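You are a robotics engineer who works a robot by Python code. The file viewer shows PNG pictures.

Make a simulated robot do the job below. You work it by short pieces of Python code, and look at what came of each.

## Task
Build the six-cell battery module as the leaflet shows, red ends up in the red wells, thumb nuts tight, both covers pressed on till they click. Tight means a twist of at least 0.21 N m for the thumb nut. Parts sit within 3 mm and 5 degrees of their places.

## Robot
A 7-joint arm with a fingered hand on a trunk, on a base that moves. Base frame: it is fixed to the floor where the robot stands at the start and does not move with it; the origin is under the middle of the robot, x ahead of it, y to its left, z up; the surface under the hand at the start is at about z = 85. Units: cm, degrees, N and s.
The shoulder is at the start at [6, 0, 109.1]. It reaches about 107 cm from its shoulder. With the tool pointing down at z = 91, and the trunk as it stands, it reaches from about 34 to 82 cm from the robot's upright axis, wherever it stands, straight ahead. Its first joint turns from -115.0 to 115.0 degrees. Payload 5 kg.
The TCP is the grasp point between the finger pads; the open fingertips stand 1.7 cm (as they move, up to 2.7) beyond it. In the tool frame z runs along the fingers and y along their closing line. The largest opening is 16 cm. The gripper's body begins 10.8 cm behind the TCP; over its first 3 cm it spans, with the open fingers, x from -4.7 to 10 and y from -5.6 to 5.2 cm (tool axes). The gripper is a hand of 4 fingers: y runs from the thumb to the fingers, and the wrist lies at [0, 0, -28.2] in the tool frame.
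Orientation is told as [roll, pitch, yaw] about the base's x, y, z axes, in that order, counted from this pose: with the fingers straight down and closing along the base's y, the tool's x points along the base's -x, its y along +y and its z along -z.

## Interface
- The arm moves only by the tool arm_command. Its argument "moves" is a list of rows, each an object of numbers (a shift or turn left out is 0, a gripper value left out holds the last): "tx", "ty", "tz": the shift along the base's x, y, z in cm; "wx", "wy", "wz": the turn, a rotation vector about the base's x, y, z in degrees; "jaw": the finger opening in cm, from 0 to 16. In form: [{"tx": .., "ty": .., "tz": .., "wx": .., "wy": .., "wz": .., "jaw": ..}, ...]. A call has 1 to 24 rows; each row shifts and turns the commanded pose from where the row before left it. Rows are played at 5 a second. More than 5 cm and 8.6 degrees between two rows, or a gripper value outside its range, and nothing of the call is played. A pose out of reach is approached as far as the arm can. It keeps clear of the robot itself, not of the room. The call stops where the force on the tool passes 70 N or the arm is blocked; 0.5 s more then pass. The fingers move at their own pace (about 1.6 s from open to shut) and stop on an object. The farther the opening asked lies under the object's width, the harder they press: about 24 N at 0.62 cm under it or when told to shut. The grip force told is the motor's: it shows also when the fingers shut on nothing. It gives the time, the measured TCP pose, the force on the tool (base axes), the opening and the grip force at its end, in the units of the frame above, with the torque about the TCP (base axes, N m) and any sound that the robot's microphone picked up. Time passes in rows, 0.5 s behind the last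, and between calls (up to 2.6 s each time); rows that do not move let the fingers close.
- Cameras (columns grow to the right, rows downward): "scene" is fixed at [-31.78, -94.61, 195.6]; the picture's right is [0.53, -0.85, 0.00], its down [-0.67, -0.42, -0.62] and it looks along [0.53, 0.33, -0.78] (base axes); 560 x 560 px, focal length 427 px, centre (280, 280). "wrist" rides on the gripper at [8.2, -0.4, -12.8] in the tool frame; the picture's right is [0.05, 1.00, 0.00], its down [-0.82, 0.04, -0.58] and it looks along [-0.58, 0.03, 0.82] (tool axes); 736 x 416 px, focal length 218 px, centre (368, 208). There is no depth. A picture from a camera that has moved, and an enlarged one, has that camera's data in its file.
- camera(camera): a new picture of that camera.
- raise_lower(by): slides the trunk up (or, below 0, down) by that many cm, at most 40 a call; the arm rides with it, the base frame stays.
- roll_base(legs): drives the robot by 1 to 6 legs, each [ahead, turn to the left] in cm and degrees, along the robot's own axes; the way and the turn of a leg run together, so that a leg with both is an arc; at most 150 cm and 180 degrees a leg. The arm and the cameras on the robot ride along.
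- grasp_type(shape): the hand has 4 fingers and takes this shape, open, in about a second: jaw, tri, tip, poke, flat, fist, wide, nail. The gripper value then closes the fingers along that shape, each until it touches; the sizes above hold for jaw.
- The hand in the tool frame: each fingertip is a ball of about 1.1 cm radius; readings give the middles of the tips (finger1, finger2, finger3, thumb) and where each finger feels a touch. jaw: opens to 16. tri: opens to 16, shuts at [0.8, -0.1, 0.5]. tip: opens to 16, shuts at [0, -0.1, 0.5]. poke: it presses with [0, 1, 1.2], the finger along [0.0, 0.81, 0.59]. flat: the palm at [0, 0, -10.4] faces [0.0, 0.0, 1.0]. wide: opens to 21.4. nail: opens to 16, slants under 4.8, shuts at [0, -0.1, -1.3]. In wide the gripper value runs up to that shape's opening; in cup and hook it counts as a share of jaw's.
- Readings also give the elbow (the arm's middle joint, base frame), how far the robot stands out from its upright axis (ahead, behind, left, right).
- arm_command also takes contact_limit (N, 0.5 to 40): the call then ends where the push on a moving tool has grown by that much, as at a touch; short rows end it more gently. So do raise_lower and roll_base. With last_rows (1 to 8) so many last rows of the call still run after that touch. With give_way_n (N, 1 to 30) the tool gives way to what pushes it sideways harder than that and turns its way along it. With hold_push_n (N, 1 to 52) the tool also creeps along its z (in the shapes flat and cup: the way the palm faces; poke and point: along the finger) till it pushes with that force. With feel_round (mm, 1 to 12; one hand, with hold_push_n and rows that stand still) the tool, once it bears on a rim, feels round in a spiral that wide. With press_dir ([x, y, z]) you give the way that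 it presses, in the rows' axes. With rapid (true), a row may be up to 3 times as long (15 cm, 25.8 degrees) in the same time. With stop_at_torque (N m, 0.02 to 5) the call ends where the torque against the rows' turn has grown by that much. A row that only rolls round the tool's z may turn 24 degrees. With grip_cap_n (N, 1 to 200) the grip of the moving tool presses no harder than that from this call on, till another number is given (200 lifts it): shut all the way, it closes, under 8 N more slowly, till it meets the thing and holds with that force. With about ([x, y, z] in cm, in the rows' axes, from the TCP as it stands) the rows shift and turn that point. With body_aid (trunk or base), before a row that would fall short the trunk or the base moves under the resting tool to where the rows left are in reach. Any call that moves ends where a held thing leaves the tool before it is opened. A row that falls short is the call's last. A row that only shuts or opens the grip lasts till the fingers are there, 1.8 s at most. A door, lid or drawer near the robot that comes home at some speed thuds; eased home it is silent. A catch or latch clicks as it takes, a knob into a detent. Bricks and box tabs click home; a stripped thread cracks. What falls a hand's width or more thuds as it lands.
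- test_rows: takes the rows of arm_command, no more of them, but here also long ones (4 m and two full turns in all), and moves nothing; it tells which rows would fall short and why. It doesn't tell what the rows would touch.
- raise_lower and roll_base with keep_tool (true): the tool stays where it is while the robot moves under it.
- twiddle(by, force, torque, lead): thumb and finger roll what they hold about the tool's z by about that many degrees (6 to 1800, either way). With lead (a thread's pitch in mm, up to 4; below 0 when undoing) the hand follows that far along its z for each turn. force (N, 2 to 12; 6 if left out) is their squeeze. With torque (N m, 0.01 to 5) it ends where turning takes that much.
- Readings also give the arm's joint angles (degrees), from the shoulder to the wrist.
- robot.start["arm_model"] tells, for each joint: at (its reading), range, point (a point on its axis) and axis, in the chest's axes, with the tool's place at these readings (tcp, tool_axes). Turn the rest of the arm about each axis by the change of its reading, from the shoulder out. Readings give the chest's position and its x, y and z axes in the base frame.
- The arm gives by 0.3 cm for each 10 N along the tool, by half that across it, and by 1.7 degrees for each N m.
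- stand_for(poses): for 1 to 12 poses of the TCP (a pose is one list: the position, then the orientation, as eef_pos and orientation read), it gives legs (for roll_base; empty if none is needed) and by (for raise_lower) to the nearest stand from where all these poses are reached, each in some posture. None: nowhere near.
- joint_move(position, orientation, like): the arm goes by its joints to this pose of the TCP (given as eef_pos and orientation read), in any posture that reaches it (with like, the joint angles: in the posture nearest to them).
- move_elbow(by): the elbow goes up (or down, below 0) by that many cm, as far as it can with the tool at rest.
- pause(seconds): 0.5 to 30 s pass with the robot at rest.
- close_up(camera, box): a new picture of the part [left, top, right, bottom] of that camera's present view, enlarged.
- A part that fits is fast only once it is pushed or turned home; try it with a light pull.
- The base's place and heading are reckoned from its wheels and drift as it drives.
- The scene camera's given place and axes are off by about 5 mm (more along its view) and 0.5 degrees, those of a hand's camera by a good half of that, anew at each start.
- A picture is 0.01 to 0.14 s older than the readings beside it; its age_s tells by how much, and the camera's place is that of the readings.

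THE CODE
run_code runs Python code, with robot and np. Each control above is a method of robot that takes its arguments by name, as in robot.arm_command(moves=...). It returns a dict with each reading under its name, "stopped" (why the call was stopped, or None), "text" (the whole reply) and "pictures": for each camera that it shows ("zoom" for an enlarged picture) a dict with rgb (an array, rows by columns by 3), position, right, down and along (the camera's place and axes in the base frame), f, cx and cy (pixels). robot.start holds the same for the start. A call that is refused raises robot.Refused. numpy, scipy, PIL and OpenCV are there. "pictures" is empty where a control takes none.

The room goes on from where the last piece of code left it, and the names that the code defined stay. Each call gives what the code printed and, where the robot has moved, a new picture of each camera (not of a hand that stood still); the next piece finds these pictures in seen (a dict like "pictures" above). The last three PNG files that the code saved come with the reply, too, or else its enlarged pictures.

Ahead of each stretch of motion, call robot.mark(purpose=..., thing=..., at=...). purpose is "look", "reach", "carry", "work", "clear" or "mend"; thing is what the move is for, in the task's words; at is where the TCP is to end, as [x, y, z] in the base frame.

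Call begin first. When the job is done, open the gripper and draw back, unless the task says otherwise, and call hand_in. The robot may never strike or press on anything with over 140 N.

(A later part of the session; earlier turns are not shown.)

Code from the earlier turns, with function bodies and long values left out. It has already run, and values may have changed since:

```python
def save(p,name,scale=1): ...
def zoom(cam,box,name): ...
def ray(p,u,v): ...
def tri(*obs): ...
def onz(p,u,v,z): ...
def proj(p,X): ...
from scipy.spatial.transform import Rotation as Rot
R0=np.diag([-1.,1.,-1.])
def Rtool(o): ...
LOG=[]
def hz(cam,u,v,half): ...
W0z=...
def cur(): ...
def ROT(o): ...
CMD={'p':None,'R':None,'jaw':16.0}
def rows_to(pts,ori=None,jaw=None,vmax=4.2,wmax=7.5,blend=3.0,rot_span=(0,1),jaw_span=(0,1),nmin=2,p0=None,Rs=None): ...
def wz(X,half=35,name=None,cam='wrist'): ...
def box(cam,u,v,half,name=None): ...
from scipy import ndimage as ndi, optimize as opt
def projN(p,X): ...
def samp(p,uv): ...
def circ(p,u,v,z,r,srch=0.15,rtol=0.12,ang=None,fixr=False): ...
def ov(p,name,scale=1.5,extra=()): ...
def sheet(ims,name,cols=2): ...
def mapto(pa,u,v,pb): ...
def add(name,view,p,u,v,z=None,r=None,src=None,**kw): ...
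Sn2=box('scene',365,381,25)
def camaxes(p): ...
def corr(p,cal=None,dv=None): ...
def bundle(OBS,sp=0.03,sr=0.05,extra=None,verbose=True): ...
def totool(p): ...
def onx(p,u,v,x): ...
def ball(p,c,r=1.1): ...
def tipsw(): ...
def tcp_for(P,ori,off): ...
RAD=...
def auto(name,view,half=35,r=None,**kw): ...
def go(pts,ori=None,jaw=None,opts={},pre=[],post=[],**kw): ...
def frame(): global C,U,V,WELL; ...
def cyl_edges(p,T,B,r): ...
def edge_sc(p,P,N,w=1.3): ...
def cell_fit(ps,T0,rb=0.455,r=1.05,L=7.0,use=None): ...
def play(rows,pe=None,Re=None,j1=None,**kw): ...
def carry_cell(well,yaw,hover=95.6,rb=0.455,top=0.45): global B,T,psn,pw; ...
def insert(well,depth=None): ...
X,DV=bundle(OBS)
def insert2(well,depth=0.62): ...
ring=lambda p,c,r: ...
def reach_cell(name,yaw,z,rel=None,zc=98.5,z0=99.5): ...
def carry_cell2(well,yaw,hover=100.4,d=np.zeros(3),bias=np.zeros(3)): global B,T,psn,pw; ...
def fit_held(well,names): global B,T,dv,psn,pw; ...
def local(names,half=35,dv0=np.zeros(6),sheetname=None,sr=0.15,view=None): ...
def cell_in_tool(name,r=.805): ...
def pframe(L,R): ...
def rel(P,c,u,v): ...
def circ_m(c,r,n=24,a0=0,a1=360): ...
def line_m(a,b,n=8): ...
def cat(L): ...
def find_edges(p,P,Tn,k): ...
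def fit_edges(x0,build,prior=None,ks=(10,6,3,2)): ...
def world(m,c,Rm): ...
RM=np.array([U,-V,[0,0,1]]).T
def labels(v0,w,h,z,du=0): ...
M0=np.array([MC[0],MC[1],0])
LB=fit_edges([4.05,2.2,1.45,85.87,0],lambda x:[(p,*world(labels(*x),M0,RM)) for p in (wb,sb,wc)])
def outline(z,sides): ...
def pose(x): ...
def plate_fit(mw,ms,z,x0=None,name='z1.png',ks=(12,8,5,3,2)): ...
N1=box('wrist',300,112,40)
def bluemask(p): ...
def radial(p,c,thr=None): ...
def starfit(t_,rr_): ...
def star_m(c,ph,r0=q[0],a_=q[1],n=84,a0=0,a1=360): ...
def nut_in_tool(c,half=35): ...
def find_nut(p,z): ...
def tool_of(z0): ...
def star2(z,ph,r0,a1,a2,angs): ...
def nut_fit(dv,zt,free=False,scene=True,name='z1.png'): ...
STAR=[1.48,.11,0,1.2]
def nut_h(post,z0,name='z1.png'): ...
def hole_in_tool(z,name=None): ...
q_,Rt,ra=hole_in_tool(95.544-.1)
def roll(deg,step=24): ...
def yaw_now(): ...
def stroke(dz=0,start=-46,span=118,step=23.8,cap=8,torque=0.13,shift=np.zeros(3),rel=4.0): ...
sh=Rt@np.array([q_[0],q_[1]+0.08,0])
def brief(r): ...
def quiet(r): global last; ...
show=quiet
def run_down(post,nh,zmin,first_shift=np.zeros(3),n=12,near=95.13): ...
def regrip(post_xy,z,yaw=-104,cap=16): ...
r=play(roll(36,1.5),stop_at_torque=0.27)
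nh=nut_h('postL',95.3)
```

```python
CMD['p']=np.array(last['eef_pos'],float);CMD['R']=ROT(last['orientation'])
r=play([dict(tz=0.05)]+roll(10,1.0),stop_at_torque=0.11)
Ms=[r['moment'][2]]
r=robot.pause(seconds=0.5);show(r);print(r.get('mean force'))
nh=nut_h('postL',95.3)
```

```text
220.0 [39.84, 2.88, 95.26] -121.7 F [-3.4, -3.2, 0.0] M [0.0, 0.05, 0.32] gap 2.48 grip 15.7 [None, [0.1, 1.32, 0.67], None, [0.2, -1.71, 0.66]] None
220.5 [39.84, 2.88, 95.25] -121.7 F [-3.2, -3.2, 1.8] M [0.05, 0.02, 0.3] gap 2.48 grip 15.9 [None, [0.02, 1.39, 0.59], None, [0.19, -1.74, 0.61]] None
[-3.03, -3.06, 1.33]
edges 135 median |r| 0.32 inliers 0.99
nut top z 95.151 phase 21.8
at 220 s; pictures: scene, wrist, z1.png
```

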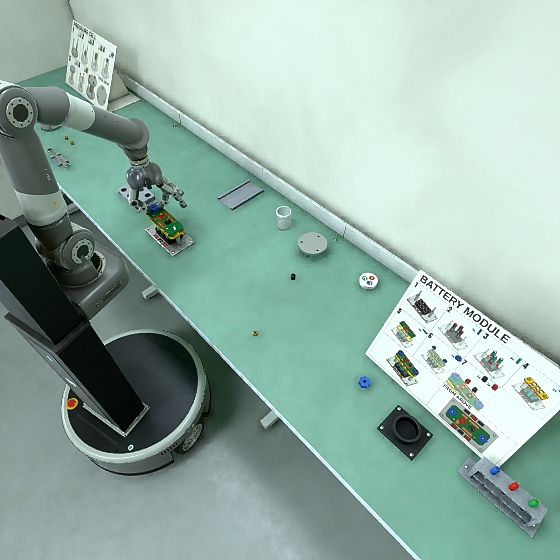

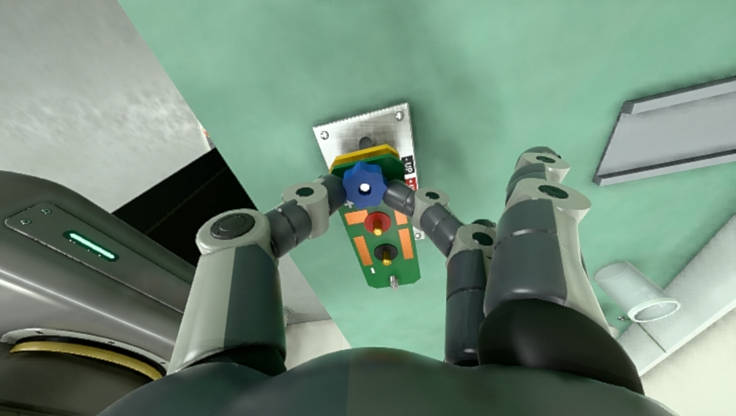

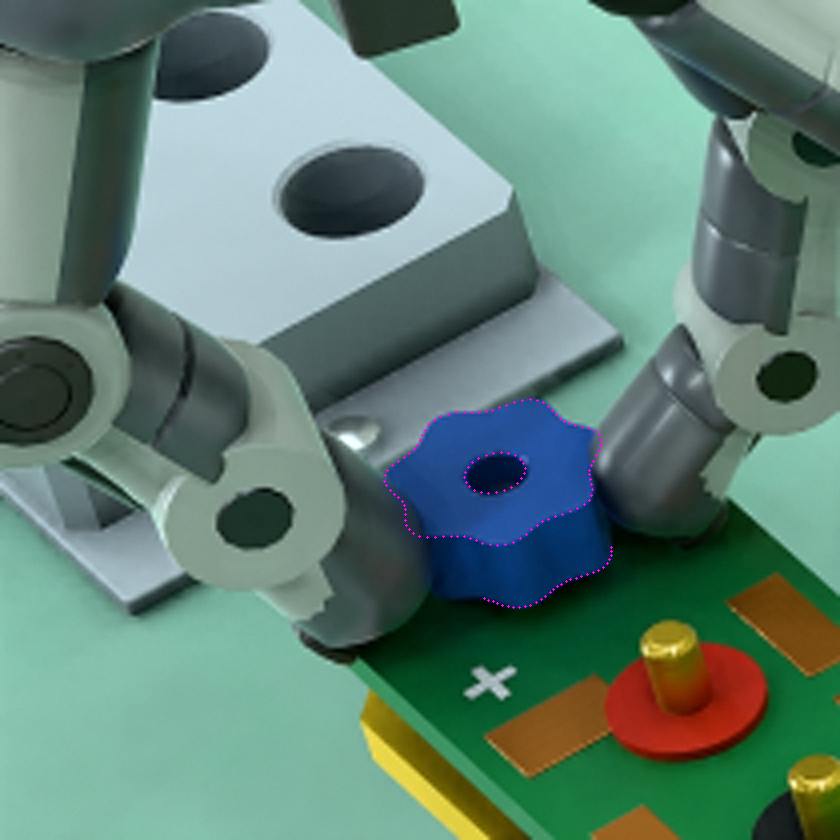

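```python
s=corr(box('scene',365,381,16));u0=mapto(seen['scene'],365,380.5,s)
Pn,uv,rr,sc=find_nut(s,86.73);print(Pn,rr,sc)
uv,rr,sc=circ(s,*mapto(corr(Sn2),276,283,s),86.73,.43,srch=.3);X['nutR']=onz(s,*uv,86.73);print(X['nutR'],rr,sc);ov(s,'z1.png',1)
t_,rr_=radial(s,X['nutR']);qR=starfit(t_,rr_);print(qR)
sb=corr(box('scene',293,277,14));ov(sb,'z2.png',1)
SC=corr(dict(seen['scene'],cam='scene'))
for uv in ((80,211),(200,335),(300,440),(410,555)): print('edge',onz(SC,*uv,85.1))
for uv in ((143,296),(157,290),(263,426),(277,415)): print('foot',onz(SC,*uv,3))
print('leaflet',onz(SC,365,353,85.1),onz(SC,490,470,85.1),'brass',onz(SC,255,333,85.8),'black',onz(SC,293,276,86.7))
bc=onz(SC,293,276,86.7);pr=X['postR'];nr=X['nutR']
poses=[[nr[0],nr[1],87,0,0,-105],[nr[0],nr[1],95,0,0,-105],[pr[0],pr[1],95.3,0,0,-46],[pr[0],pr[1],95.3,0,0,-164],[bc[0],bc[1],87,0,0,-105],[58.7,14.8,87,0,0,-105],[38.8,-1.1,96,0,0,-105]]
print(robot.stand_for(poses=[[float(v) for v in p] for p in poses])['text'])
print(robot.stand_for(poses=[[float(v) for v in p] for p in poses[:2]])['text'])
z=box('scene',200,360,140,'z3.png')
```

```text
[ 23.46 -86.38  86.73] 0.4435975250660236 8.960445404052734
[ 23.46 -86.38  86.73] 0.44351264199127527 8.960905075073242
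[ 1.49  0.11 22.55  0.02  0.01]
edge [30.57 35.3  85.1 ]
edge [ 11.83 -38.03  85.1 ]
edge [  1.01 -79.17  85.1 ]
edge [  -7.55 -112.     85.1 ]
foot [46.87 47.17  3.  ]
foot [54.18 43.37  3.  ]
foot [ 21.53 -50.35   3.  ]
foot [ 29.17 -53.01   3.  ]
leaflet [ 32.38 -82.55  85.1 ] [  19.27 -121.93   85.1 ] brass [ 20.78 -51.93  85.8 ] black [ 44.86 -50.65  86.7 ]
legs: [[0.0, -90.0], [22.5, 0.0], [0.0, 90.0]]
by: 0.0
legs: [[0.0, 76.0], [-30.92, 0.0], [0.0, -76.0]]
by: 0.0
at 220 s; pictures: scene, wrist, z1.png, z2.png, z3.png
```

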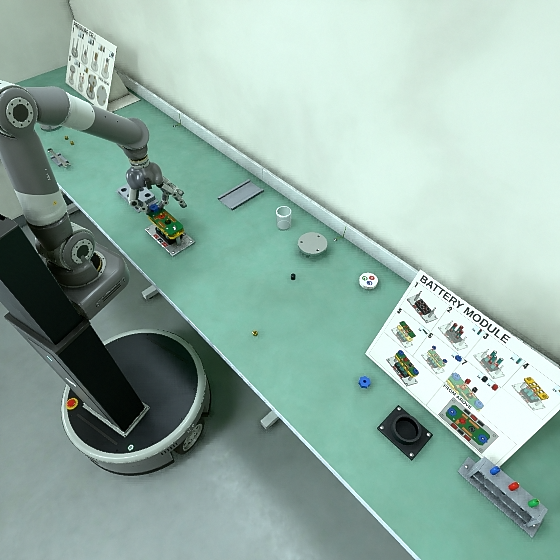

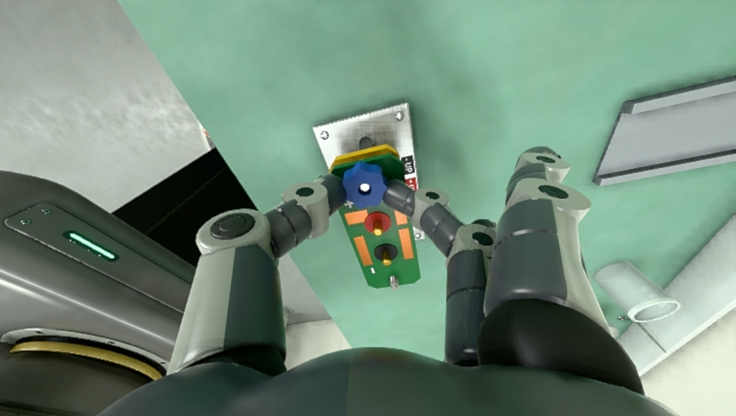

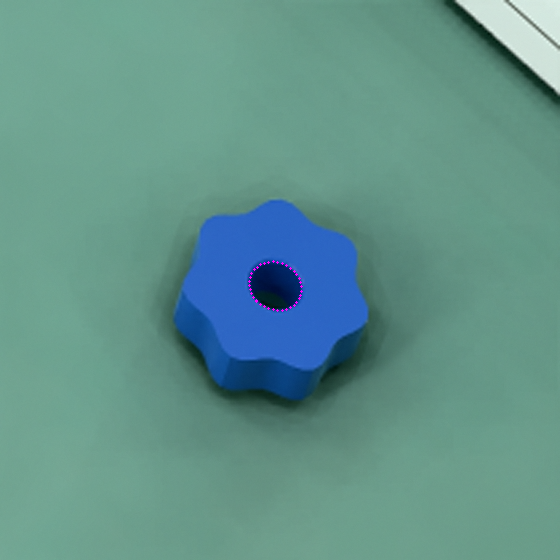

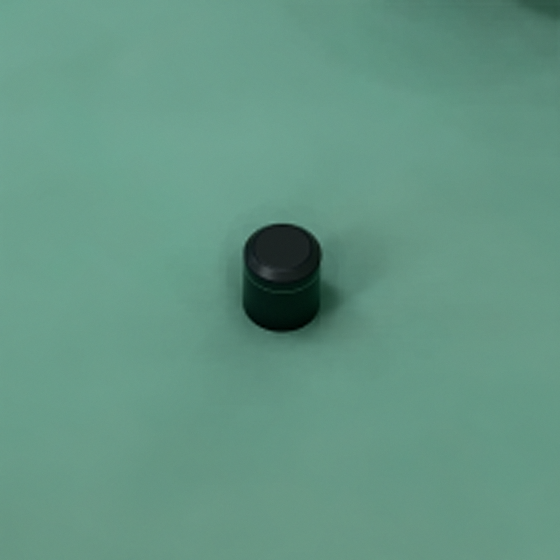

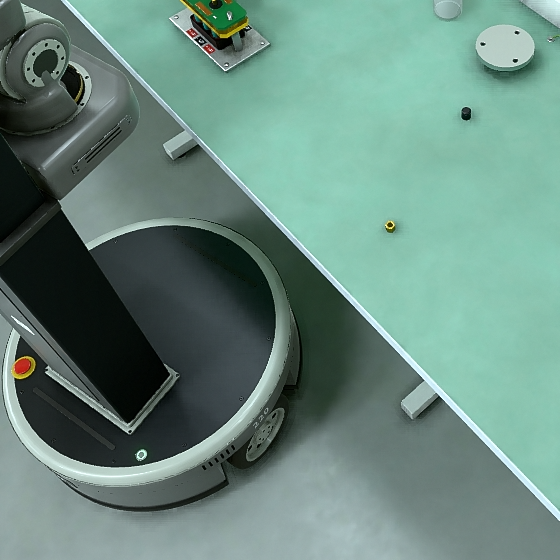

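```python
L=corr(box('scene',460,365,100,'z1.png'))
Lz=corr(robot.close_up(camera='scene',box=[360,260,560,470])['pictures']['zoom'])
BL=onz(Lz,41,250,85.15);B2=onz(Lz,345,525,85.15);e=(B2-BL)/np.linalg.norm(B2-BL);print(BL,B2,np.degrees(np.arctan2(e[1],e[0])))
o,d=ray(Lz,188,25);t=((BL-o)@e)/(d@e);TL=o+d*t;up=TL-BL;print(TL,np.linalg.norm(up),'lean',np.degrees(np.arccos(up[2]/np.linalg.norm(up))))
nrm=np.cross(e,up);nrm/=np.linalg.norm(nrm);nrm*=np.sign(nrm[2]);print(nrm,'nut to edge',np.linalg.norm(np.cross((X['nutR']-BL)*[1,1,0],e)),'along',(X['nutR']-BL)@e)
hp={'cam':[10.8,0,-11],'cam2':[10.8,0,-15],'f1':[4.2,13.5,-1],'f3':[-4.2,13.5,-1],'f1b':[4.2,10.5,1.7],'f3b':[-4.2,10.5,1.7],'f1k':[4.3,9.5,-5],'f3k':[-4.3,9.5,-5],'th':[0,-8.7,-5.4],'body':[-5,5.6,-11],'body2':[5,-5.6,-11]}
for yw in (-16,-41.7,-196,-221.7):
    P={k:np.array([*X['nutR'][:2],86.9])+Rtool([0,0,yw])@np.array(v) for k,v in hp.items()}
    print(yw,{k:(round(float((p-BL)@nrm),1),round(float((p-BL)@e),1)) for k,p in P.items() if (p-BL)@nrm<5})
```

```text
[ 32.18 -82.76  85.15] [  20.94 -118.87   85.15] -107.29416422305609
[ 46.41 -87.19 111.56] 30.32449699648869 lean 29.440805192458154
[-0.83  0.26  0.49] nut to edge 7.2510011659138245 along 6.053403281515284
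-16 {'f3': (4.3, -7.5), 'f3b': (2.9, -4.5)}
-41.7 {'f3': (-0.5, -4.5), 'f3b': (-0.8, -1.8), 'f3k': (2.8, -0.8)}
-196 {'cam': (3.2, 5.8), 'f1': (3.7, 19.5), 'f1b': (2.5, 16.5)}
-221.7 {'cam': (4.0, 10.5)}
at 220 s; pictures: z1.png
```

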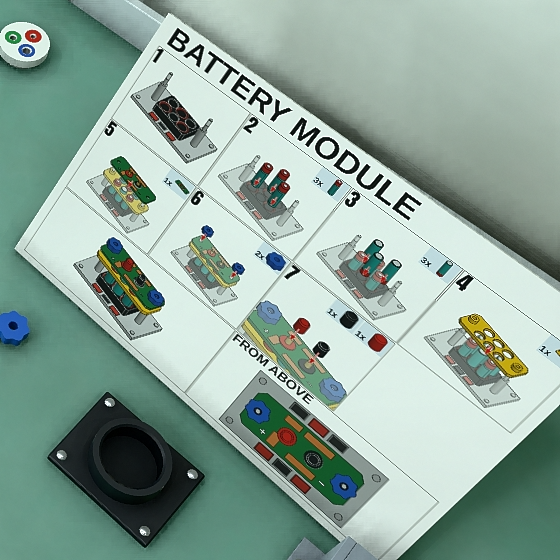

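```python
robot.mark(purpose='clear',thing='thumb nut',at=[43,-3,106])
r=play([dict(jaw=4.5)])
p=CMD['p'].copy()
r=go([[p[0],p[1],103],[43,-3,106]],ori=-65,blend=4.5,vmax=3.0,rot_span=(.22,1),wmax=8.3)
nh=nut_h('postL',95.3)
robot.mark(purpose='reach',thing='second thumb nut',at=[float(X['nutR'][0]),float(X['nutR'][1]),86.9])
r=robot.roll_base(legs=[[0,-88],[17,0],[0,43]]);show(r);print(r['text'])
CMD['p']=np.array(last['eef_pos'],float);CMD['R']=ROT(last['orientation'])
```

```text
222.4 [39.85, 2.89, 95.25] -121.7 F [0.0, 0.7, -0.4] M [0.02, 0.01, -0.03] gap 4.45 grip 0.0 None None
225.1 [42.84, -3.08, 105.99] -65.4 F [-0.4, -0.6, -0.5] M [0.01, 0.01, 0.03] gap 4.45 grip 0.1 None None
   err [-0.16 -0.08 -0.01] [ 0.31 -0.19 -0.4 ]
edges 144 median |r| 0.29 inliers 1.0
nut top z 95.152 phase 22.5
232.4 [27.9, -49.92, 105.9] -110.8 F [0.1, 0.6, 0.2] M [-0.03, -0.01, 0.0] gap 4.45 grip 0.1 None None
time_s: 232.4
eef_pos: [27.9, -49.92, 105.9]
orientation: [-0.2, 0.2, -110.8]
contact_force: [0.1, 0.6, 0.2]
moment: [-0.03, -0.01, 0.0]
finger_gap: 4.45
grip_force: 0.1
shape: tip
fingertips: [[2.94, 12.55, -1.46], [0.07, 3.29, 0.59], [-2.94, 12.29, -1.33], [0.06, -3.53, 0.37]]
joint angles: [-2.9, -5.8, -7.4, 122.0, -21.9, 75.4, -50.2]
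elbow: [4.01, -21.83, 148.19]
trunk travel left (down, up): [-70.0, 29.0]
robot x, y, heading: [0.44, -17.06, -45.3]
stands out: [57.0, 30.2, 34.5, 34.5]
chest position: [0.24, -16.97, 108.97]
chest axes: [[0.6991, -0.715, 0.0], [0.715, 0.6991, 0.0], [0.0, 0.0, 1.0]]
at 232 s; pictures: scene, wrist, z1.png
```

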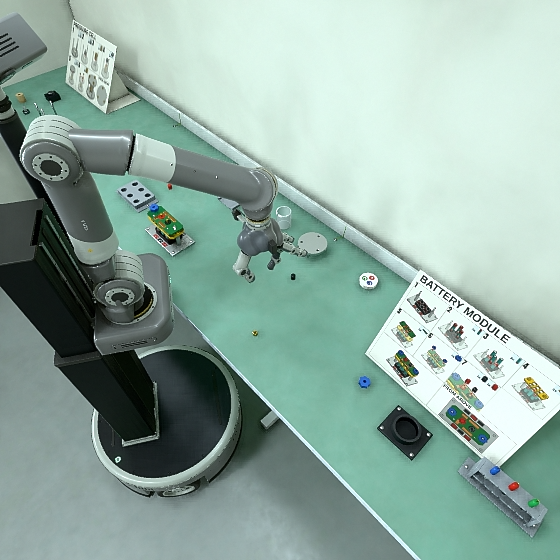

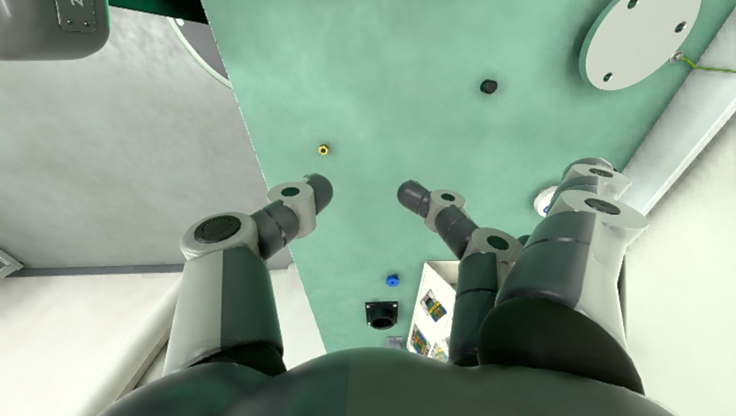

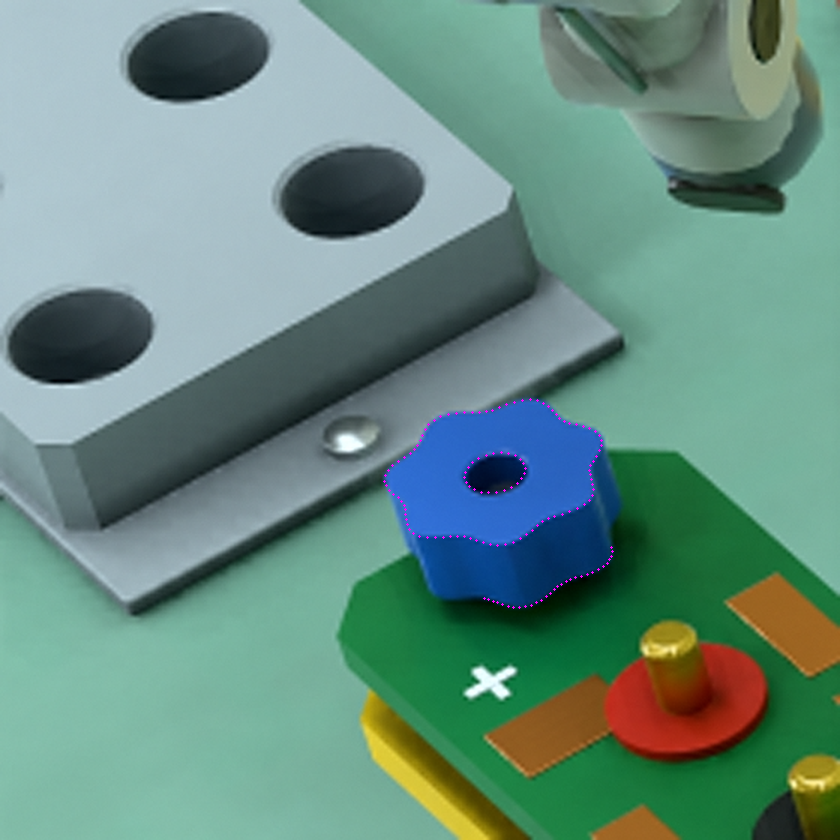

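```python
wb=corr(W0z['blk'],dv=DV['W0']);sb=corr(box('scene',293,277,14))
ub,rb_,_=circ(wb,357,210,86.7,.58,rtol=.15);usb,rsb,_=circ(sb,283,246,86.7,.58,rtol=.15);Pb,e_=tri((wb,*ub),(sb,*usb));print('black',Pb,e_,rb_,rsb)
X['blkc']=onz(sb,*usb,Pb[2]);RAD['blkc']=.58;RAD['nutR']=.44
k1=box('wrist',489,87,35);k2=box('wrist',392,281,35);a1=corr(k1);a2=corr(k2)
sheet([ov(a1,None,1,[ring(a1,X['blkc'],.58)]),ov(a2,None,1,[ring(a2,X['nutR'],.44)]),ov(wb,None,1),ov(sb,None,.74)],'z1.png')
print(robot.test_rows(moves=[dict(tx=-4.5,ty=-36.5,tz=-19,wz=95)])['text'])
```

```text
black [ 45.15 -50.49  86.89] [0.02, 0.02] 0.6173460567684432 0.6100285299139805
every row is in reach
fingertips at the last pose, as now bent (base frame): [[23.9, -73.5, 88.4], [24.3, -83.2, 86.4], [29.6, -75.4, 88.2], [22.5, -89.8, 86.6]]
at 232 s; pictures: scene, wrist, z1.png
```

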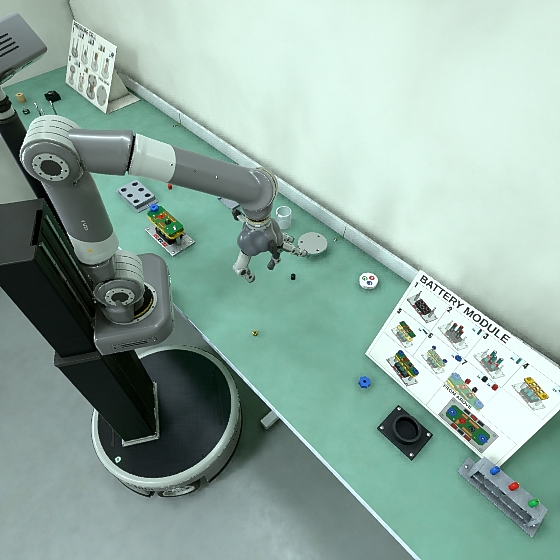

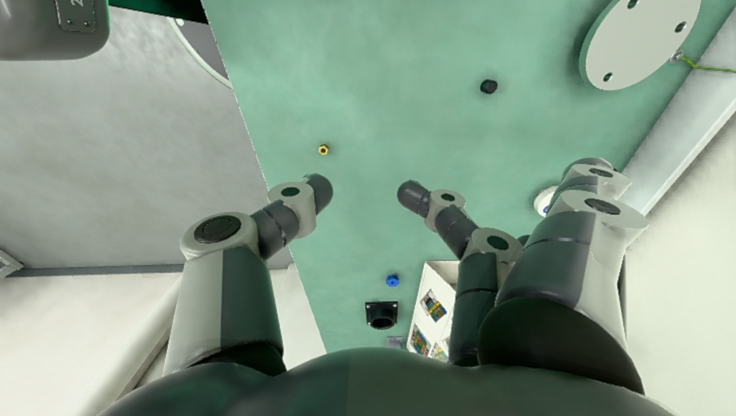

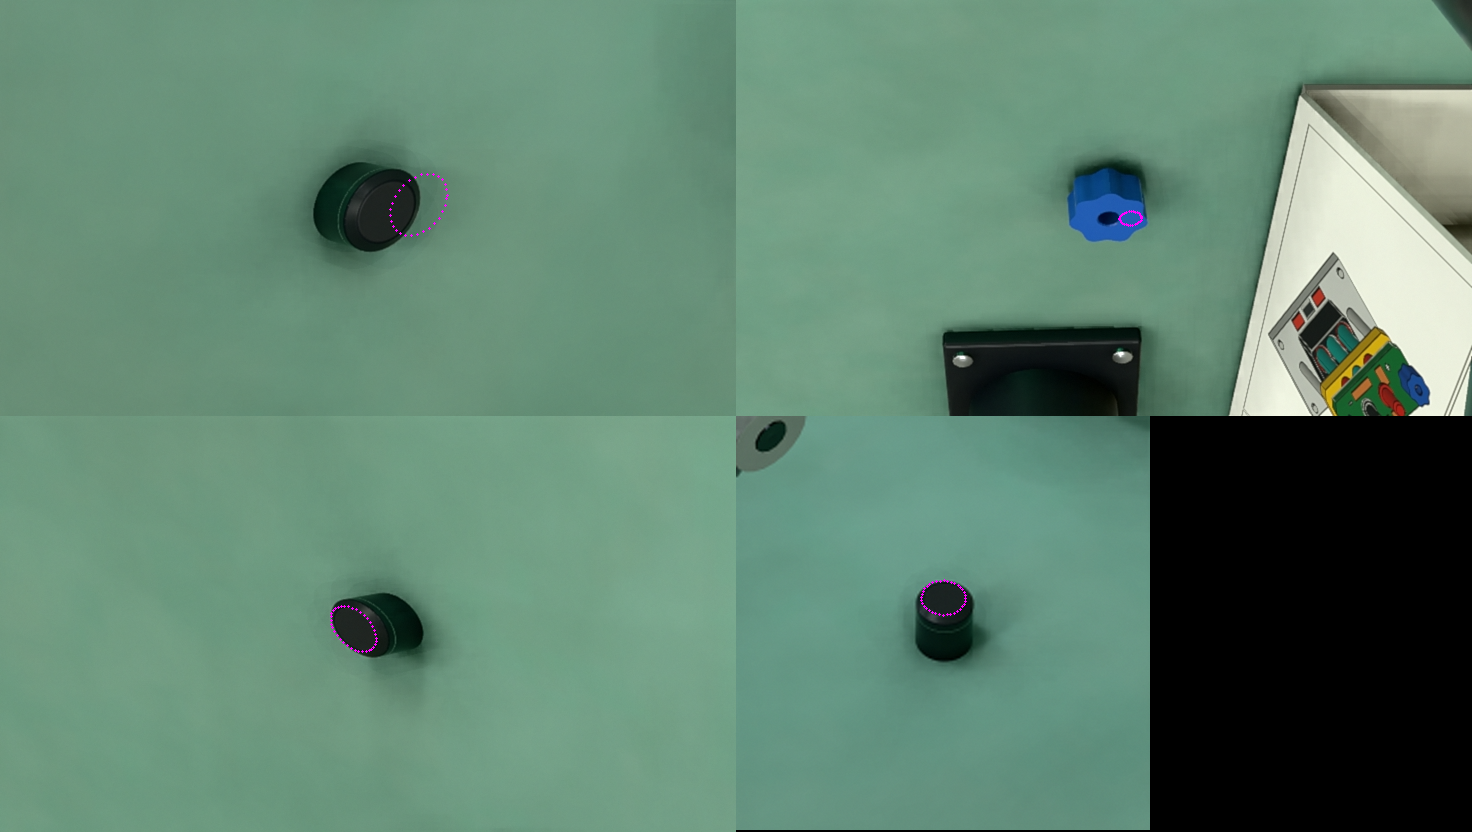

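```python
a1['ov']=[];a2['ov']=[]
u1,r1,_=circ(a1,388,209,X['blkc'][2],.6,rtol=.1);u2,r2,_=circ(a2,372,218,86.73,.44,rtol=.15)
o1=onz(a1,*u1,X['blkc'][2]);o2=onz(a2,*u2,86.73);print(o1-X['blkc'],o2-X['nutR'],r1,r2)
BC=np.array([0.4,-17,0]);DR=np.zeros(4)
def odo(P,D=None):
    D=DR if D is None else D;return Rot.from_euler('z',D[3],degrees=True).apply(np.array(P,float)-BC)+BC+D[:3]
def tru(P): return Rot.from_euler('z',-DR[3],degrees=True).apply(np.array(P,float)-BC-DR[:3])+BC
PAIRS=[(X['blkc'].copy(),o1),(X['nutR'].copy(),o2)]
def fit_drift():
    global DR
    DR=opt.least_squares(lambda D:np.r_[np.ravel([(odo(a_,D)-b_)/.12 for a_,b_ in PAIRS]),D/[1,1,.1,1]],np.zeros(4)).x;print('drift',DR,[odo(a_)-b_ for a_,b_ in PAIRS])
fit_drift()
def corrT(p,dv=None):
    """hand picture taken at the new stand, in the room's frame"""
    o=corr(p);Rz=Rot.from_euler('z',-DR[3],degrees=True);o['position']=tru(o['position'])
    for k in('right','down','along'): o[k]=Rz.apply(o[k])
    if dv is not None:
        o['position']=o['position']+dv[:3]
        for k in('right','down','along'): o[k]=Rot.from_rotvec(dv[3:],degrees=True).apply(o[k])
    return o
n=odo(X['nutR']);yw=-16+DR[3];tg=tcp_for([n[0],n[1],89.2],yw,[0,-0.2,0]);p=CMD['p'].copy()
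robot.mark(purpose='reach',thing='second thumb nut',at=[float(tg[0]),float(tg[1]),86.9])
rows,pe,Re,j1=rows_to([[tg[0]-1.5,tg[1]+1,99],tg],ori=yw,jaw=4.6,blend=8,vmax=3.4,wmax=8.3,rot_span=(0,.68))
t=robot.test_rows(moves=rows[:24]+[dict(tz=-2.4)])['text'];print(len(rows),t.split('\n')[0]);assert 'every row' in t
r=play(rows);print(np.array(r['eef_pos'])-pe,r['joint angles'])
q_,Rt,ra=hole_in_tool(86.73,'z1.png');print('nut in tool',q_,ra)
s=corr(wz(X['nutR'],22,cam='scene'));ov(s,'z2.png',1,[ring(s,X['nutR'],.44)])
```

```text
[-0.62  0.17  0.  ] [-0.84  0.28  0.  ] 0.6599087089701949 0.42161817258243517
drift [-0.43  0.42  0.   -0.33] [array([-0.01, -0.01,  0.  ]), array([0.01, 0.  , 0.  ])]
20 every row is in reach
236.9 [22.84, -86.07, 89.21] -16.3 F [-0.9, -0.1, 0.4] M [-0.04, 0.03, 0.02] gap 4.54 grip 0.0 None None
[ 0.15 -0.16  0.01] [28.0, 46.5, -0.8, 72.4, -19.2, 71.8, -168.2]
nut in tool [-0.13 -0.24  2.62] 0.44048519322420665
at 237 s; pictures: scene, wrist, z1.png, z2.png
```

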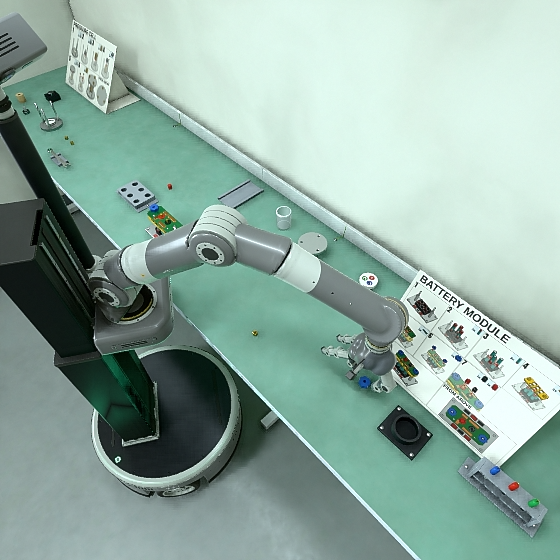

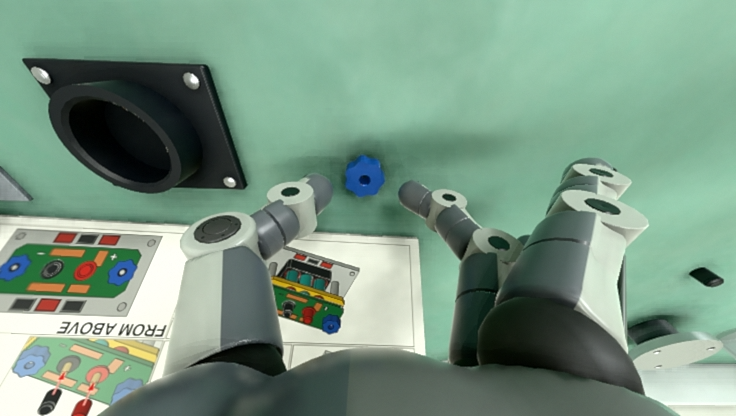

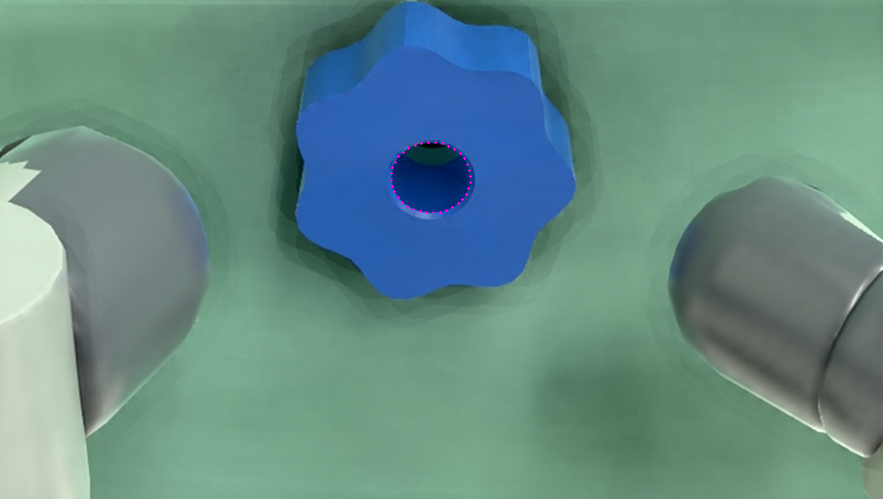

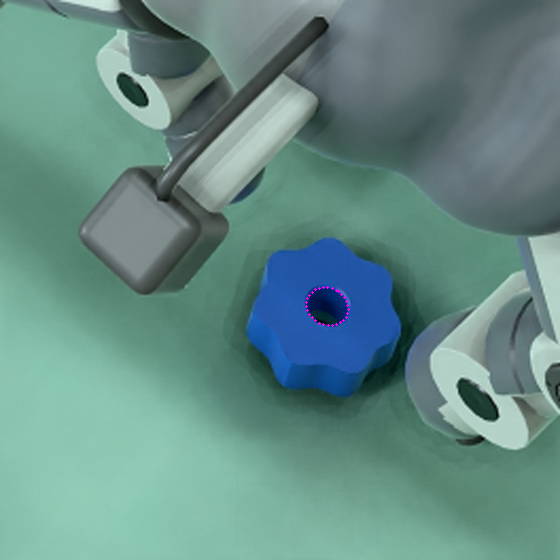

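```python
a=corr(box('wrist',365,177,22));a['rgb']=255*(a['rgb']/255.)**.7;ov(a,'z1.png',1.3)
s=corr(wz(X['nutR'],9,cam='scene'));s['rgb']=255*(s['rgb']/255.)**.7
sheet([ov(s,None,1,[projN(s,star2(-h,22.55,*STAR[:3],np.arange(0,360,9.))[0]+X['nutR']) for h in(0,1.2)]),ov(s,None,1)],'z2.png')
a0=corr(N1);a0['rgb']=255*(a0['rgb']/255.)**.7;ov(a0,'z3.png',1)
```

```text
at 237 s; pictures: z1.png, z2.png, z3.png
```

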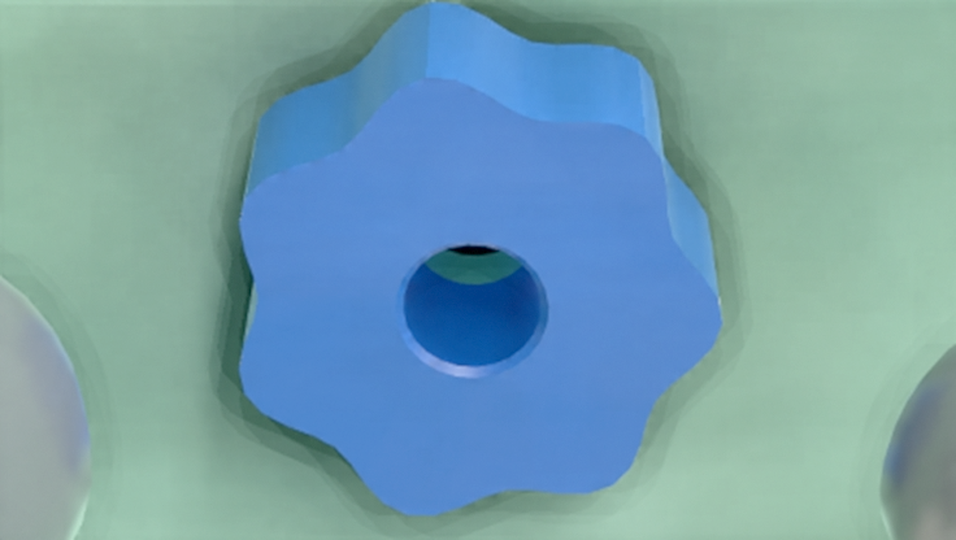

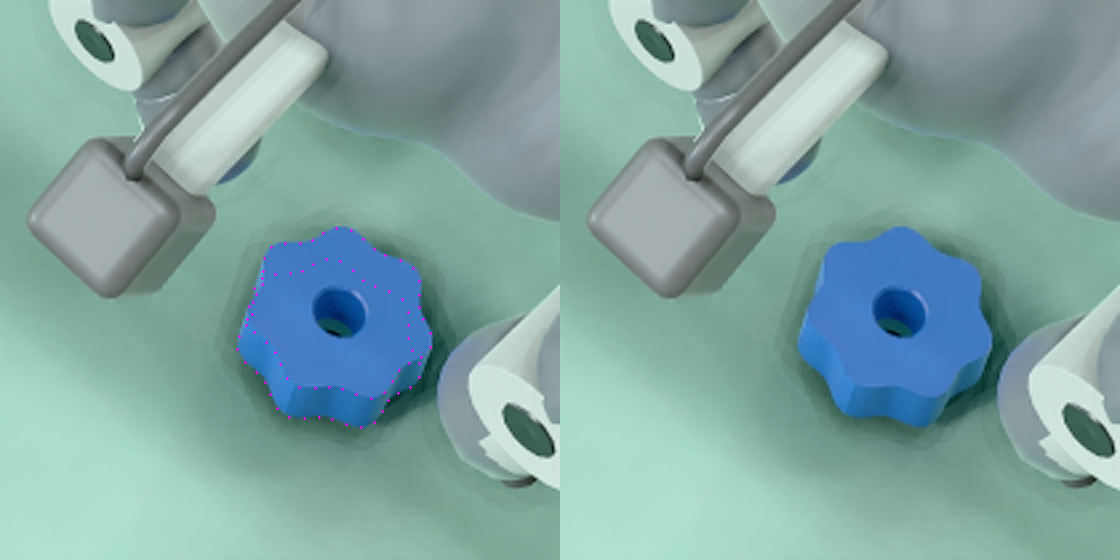

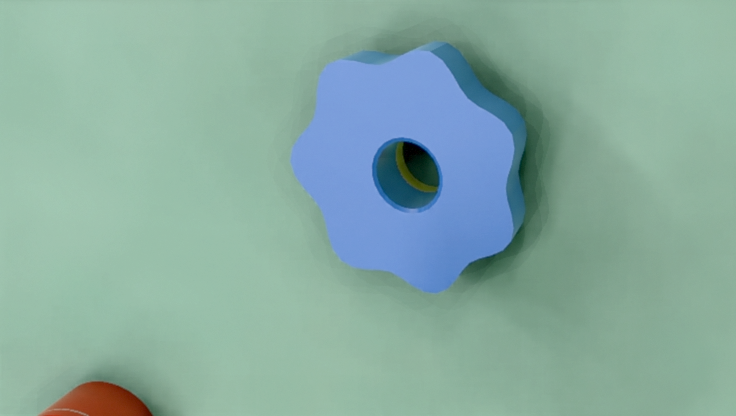

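```python
d=Rt@np.array([-0.17,-0.02,0]);p=CMD['p'].copy()
r=go([p+d+[0,0,-.5],p+d+[0,0,-2.38]],vmax=0.5,blend=.3,opts=dict(contact_limit=3))
q_,Rt,ra=hole_in_tool(86.73);print('nut in tool',q_,ra)
if np.hypot(q_[0],q_[1]+.22)<0.25:
    r=play([dict(jaw=0),dict(),dict()],grip_cap_n=8);print(r.get('mean force'))
    q_,Rt,ra=hole_in_tool(86.73,'z1.png');print('nut in tool',q_,ra)
```

```text
239.1 [22.95, -85.91, 86.94] -16.4 F [-0.1, 0.6, 0.9] M [-0.02, -0.01, -0.02] gap 4.62 grip 0.0 [None, None, None, [0.1, -4.03, 1.91]] stopped in row 8: the force on the tool changed by as much as was asked; the commanded pose now lies on the row's line, as far along as the tool got
   err [0.1  0.06 0.12] [-0.12 -0.07 -0.07]
nut in tool [ 0.21 -0.29  0.01] 0.4319733388105562
240.2 [22.92, -86.02, 86.95] -16.3 F [-0.3, -0.3, 0.5] M [0.0, 0.06, 0.0] gap 2.63 grip 7.9 [None, [0.19, 1.51, 0.6], None, [0.22, -1.85, 0.86]] None
[-0.37, -0.23, 0.76]
nut in tool [ 0.21 -0.19  0.07] 0.43105263706634456
at 240 s; pictures: scene, wrist, z1.png
```

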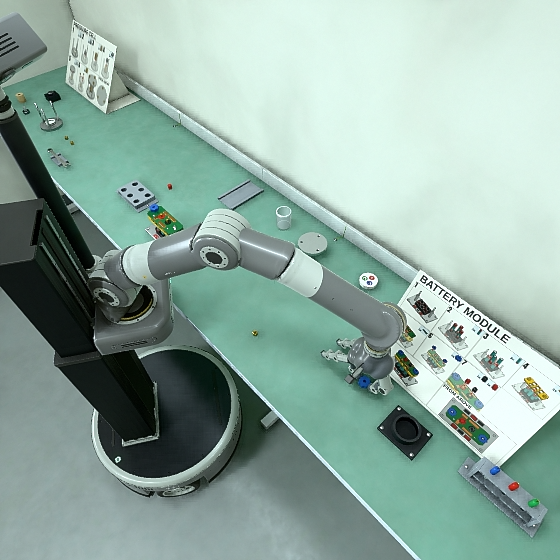

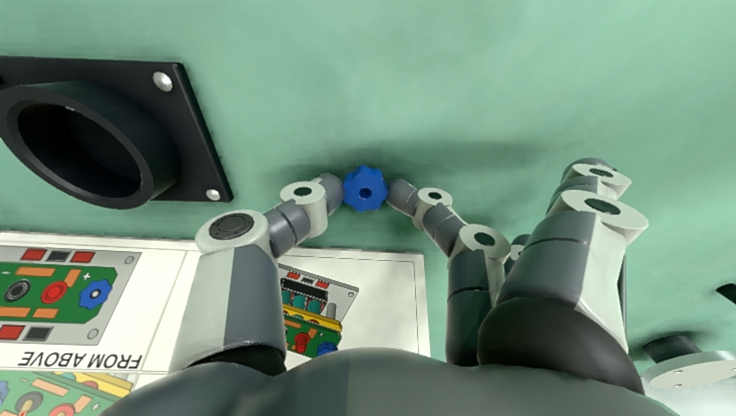

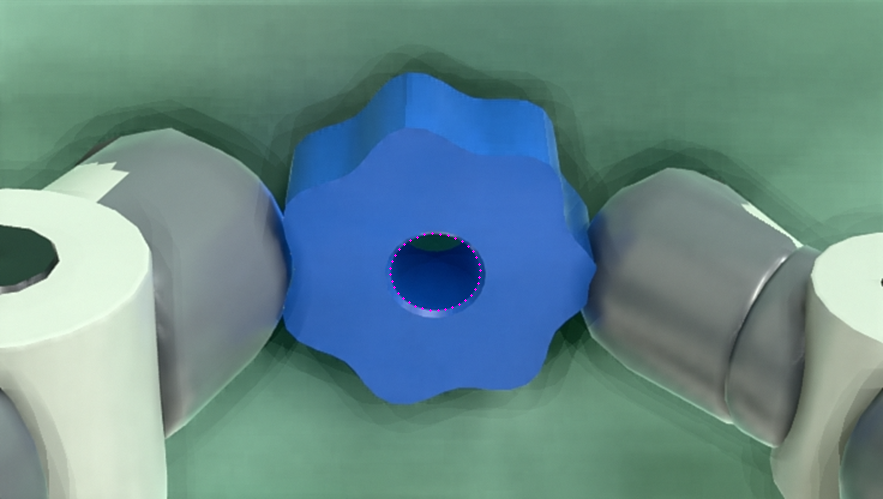

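```python
pr=odo(X['postR']);yawS=-47+DR[3]
tg=tcp_for([pr[0],pr[1],100.0],yawS,[0.17,-0.2,0]);p=CMD['p'].copy()
robot.mark(purpose='carry',thing='second thumb nut',at=[float(tg[0]),float(tg[1]),95.7])
rows,pe,Re,j1=rows_to([[p[0]-1,p[1]+.5,100],[37,-48,103],[tg[0],tg[1],102],tg],ori=yawS,blend=[9,19,1.9],vmax=4.6,rot_span=(.2,.8))
t=robot.test_rows(moves=rows[:24])['text'];print(len(rows),t.split('\n')[0]);assert 'every row' in t
r=play(rows);print(np.array(r['eef_pos'])-pe,r['joint angles'])
a=corrT(box('wrist',366,170,50));ov(a,'z1.png',1.5,[ring(a,X['postR'],.3)])
s=corr(wz([*X['postR'][:2],97],22,cam='scene'));ov(s,'z2.png',1.2)
```

```text
23 every row is in reach
245.3 [36.66, -8.58, 99.79] -47.4 F [-0.2, -0.1, -0.6] M [0.02, 0.02, -0.03] gap 2.7 grip 4.0 [None, [0.19, 1.64, 0.59], None, [0.16, -1.56, 0.33]] None
[ 0.04  0.19 -0.21] [-18.9, -7.4, 45.9, 131.2, -11.0, 63.4, -44.6]
at 245 s; pictures: scene, wrist, z1.png, z2.png
```

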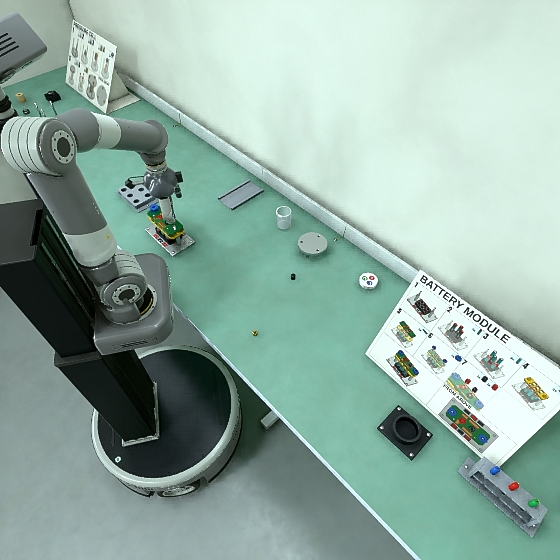

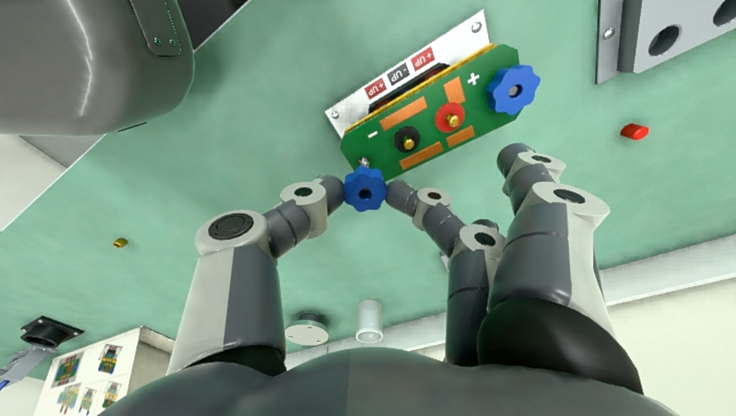

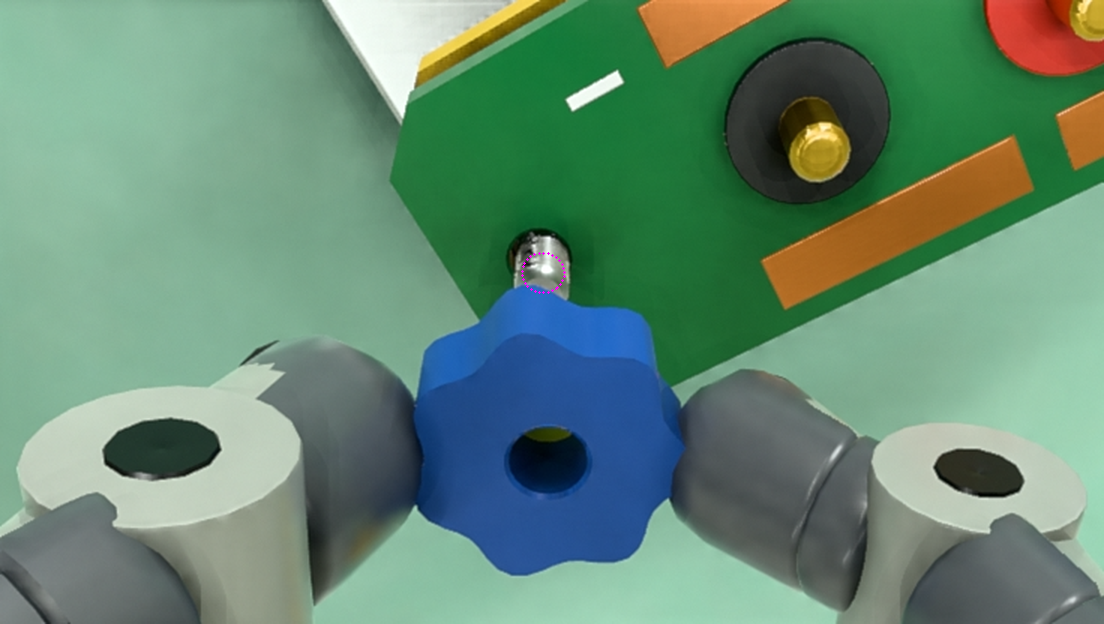

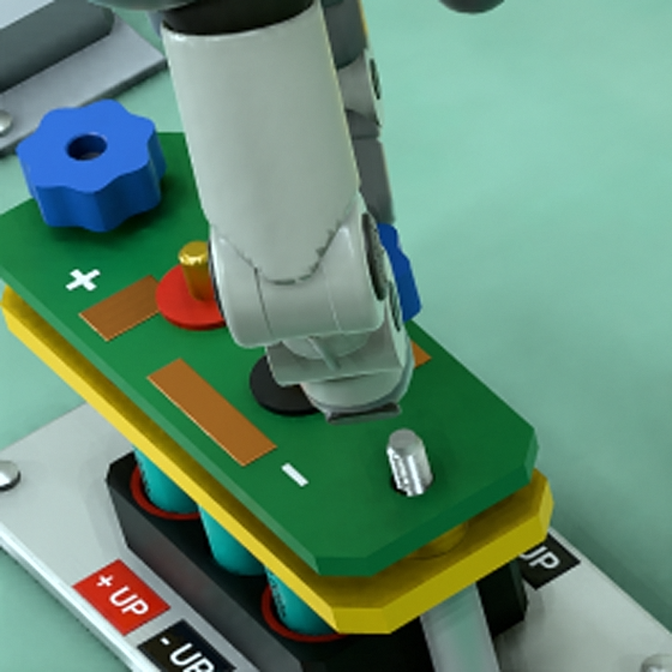

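```python
NL1=world(cat([star2(0,22.5,*STAR[:3],np.arange(0,360,5.))]),np.array([*X['postL'][:2],95.152]),np.eye(3))
def locate(models,dv0=np.zeros(6),ks=(22,14,8,4,2),name='z2.png',half=38):
    full=robot.camera(camera='wrist')['pictures']['wrist'];full['cam']='wrist';Z=[]
    for m in models:
        uv=projN(corrT(full,dv0),m[0]);c=uv.mean(0);z=box('wrist',c[0],c[1],half);samp(z,np.zeros((1,2)));Z.append(z)
    build=lambda x:[(corrT(z,x),*m) for z,m in zip(Z,models)]
    best=None
    for dx in np.arange(-.45,.46,.075):
        for dy in np.arange(-.45,.46,.075):
            x=dv0+[dx,dy,0,0,0,0];sc=sum(edge_sc(p,P,np.cross(Tn,[0,0,1]),3).mean() for p,P,Tn in build(x))
            if best is None or sc>best[0]: best=(sc,x)
    x=fit_edges(best[1],lambda x:build(np.r_[x[:3],0,0,x[5]]),lambda x:np.r_[x[:3]/.3,x[3:5]*10,x[5]/.3],ks=ks[2:]);x[3:5]=0
    print('hand shift',x);sheet([ov(p,None,1,[projN(p,P)[i:i+30] for i in range(0,len(P),30)]) for p,P,_ in build(x)],name);return x
LABW=world(labels(*LB),M0,RM)
dv=locate([LABW,NL1])
def nut_fitT(dv,zt,name='z1.png'):
    z0=box('wrist',364,188,35);a=corrT(z0,dv);P,uv,rr,sc=find_nut(a,zt);t_,rr_=radial(a,P);q=starfit(t_,rr_);samp(a,np.zeros((1,2)))
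    d=np.array(a['position'])-P;az=np.degrees(np.arctan2(d[1],d[0]))
    def build(x):
        Rm=Rot.from_rotvec([x[3],x[4],0],degrees=True).as_matrix()
        return [(a,*world(cat([star2(0,x[5],*STAR[:3],np.arange(0,360,4.)),star2(-1.2,x[5],*STAR[:3],az+np.arange(-48,49,3.)),circ_m((0,0,0),.475,24)]),x[:3],Rm))]
    x=fit_edges(np.r_[P,0,0,q[2]],build,ks=(10,6,4,3,2))
    ax=Rot.from_rotvec([x[3],x[4],0],degrees=True).apply([0,0,1]);Bn=x[:3]-ax*1.65
    print('nut top',x[:3],'tilt',x[3:5],'phase',x[5],'bottom',Bn)
    Pp=projN(a,build(x)[0][1]);ov(a,name,1.3,[Pp[i:i+30] for i in range(0,len(Pp),30)]+[ring(a,X['postR'],.3),ring(a,X['postR']-[0,0,1.17],.4)]);return x,Bn
xn,Bn=nut_fitT(dv,last['eef_pos'][2]+dv[2]-.1);print('bottom minus post',Bn-X['postR'])
E1=corrT(box('wrist',430,132,35),dv)
```

```text
edges 150 median |r| 0.25 inliers 1.0
hand shift [-0.21  0.28  0.01  0.    0.    0.04]
edges 141 median |r| 0.28 inliers 0.99
nut top [36.57 -8.57 99.82] tilt [-0.71  0.6 ] phase 43.112619836395595 bottom [36.56 -8.59 98.17]
bottom minus post [-0.19  0.39  3.53]
at 245 s; pictures: z2.png, z1.png
```

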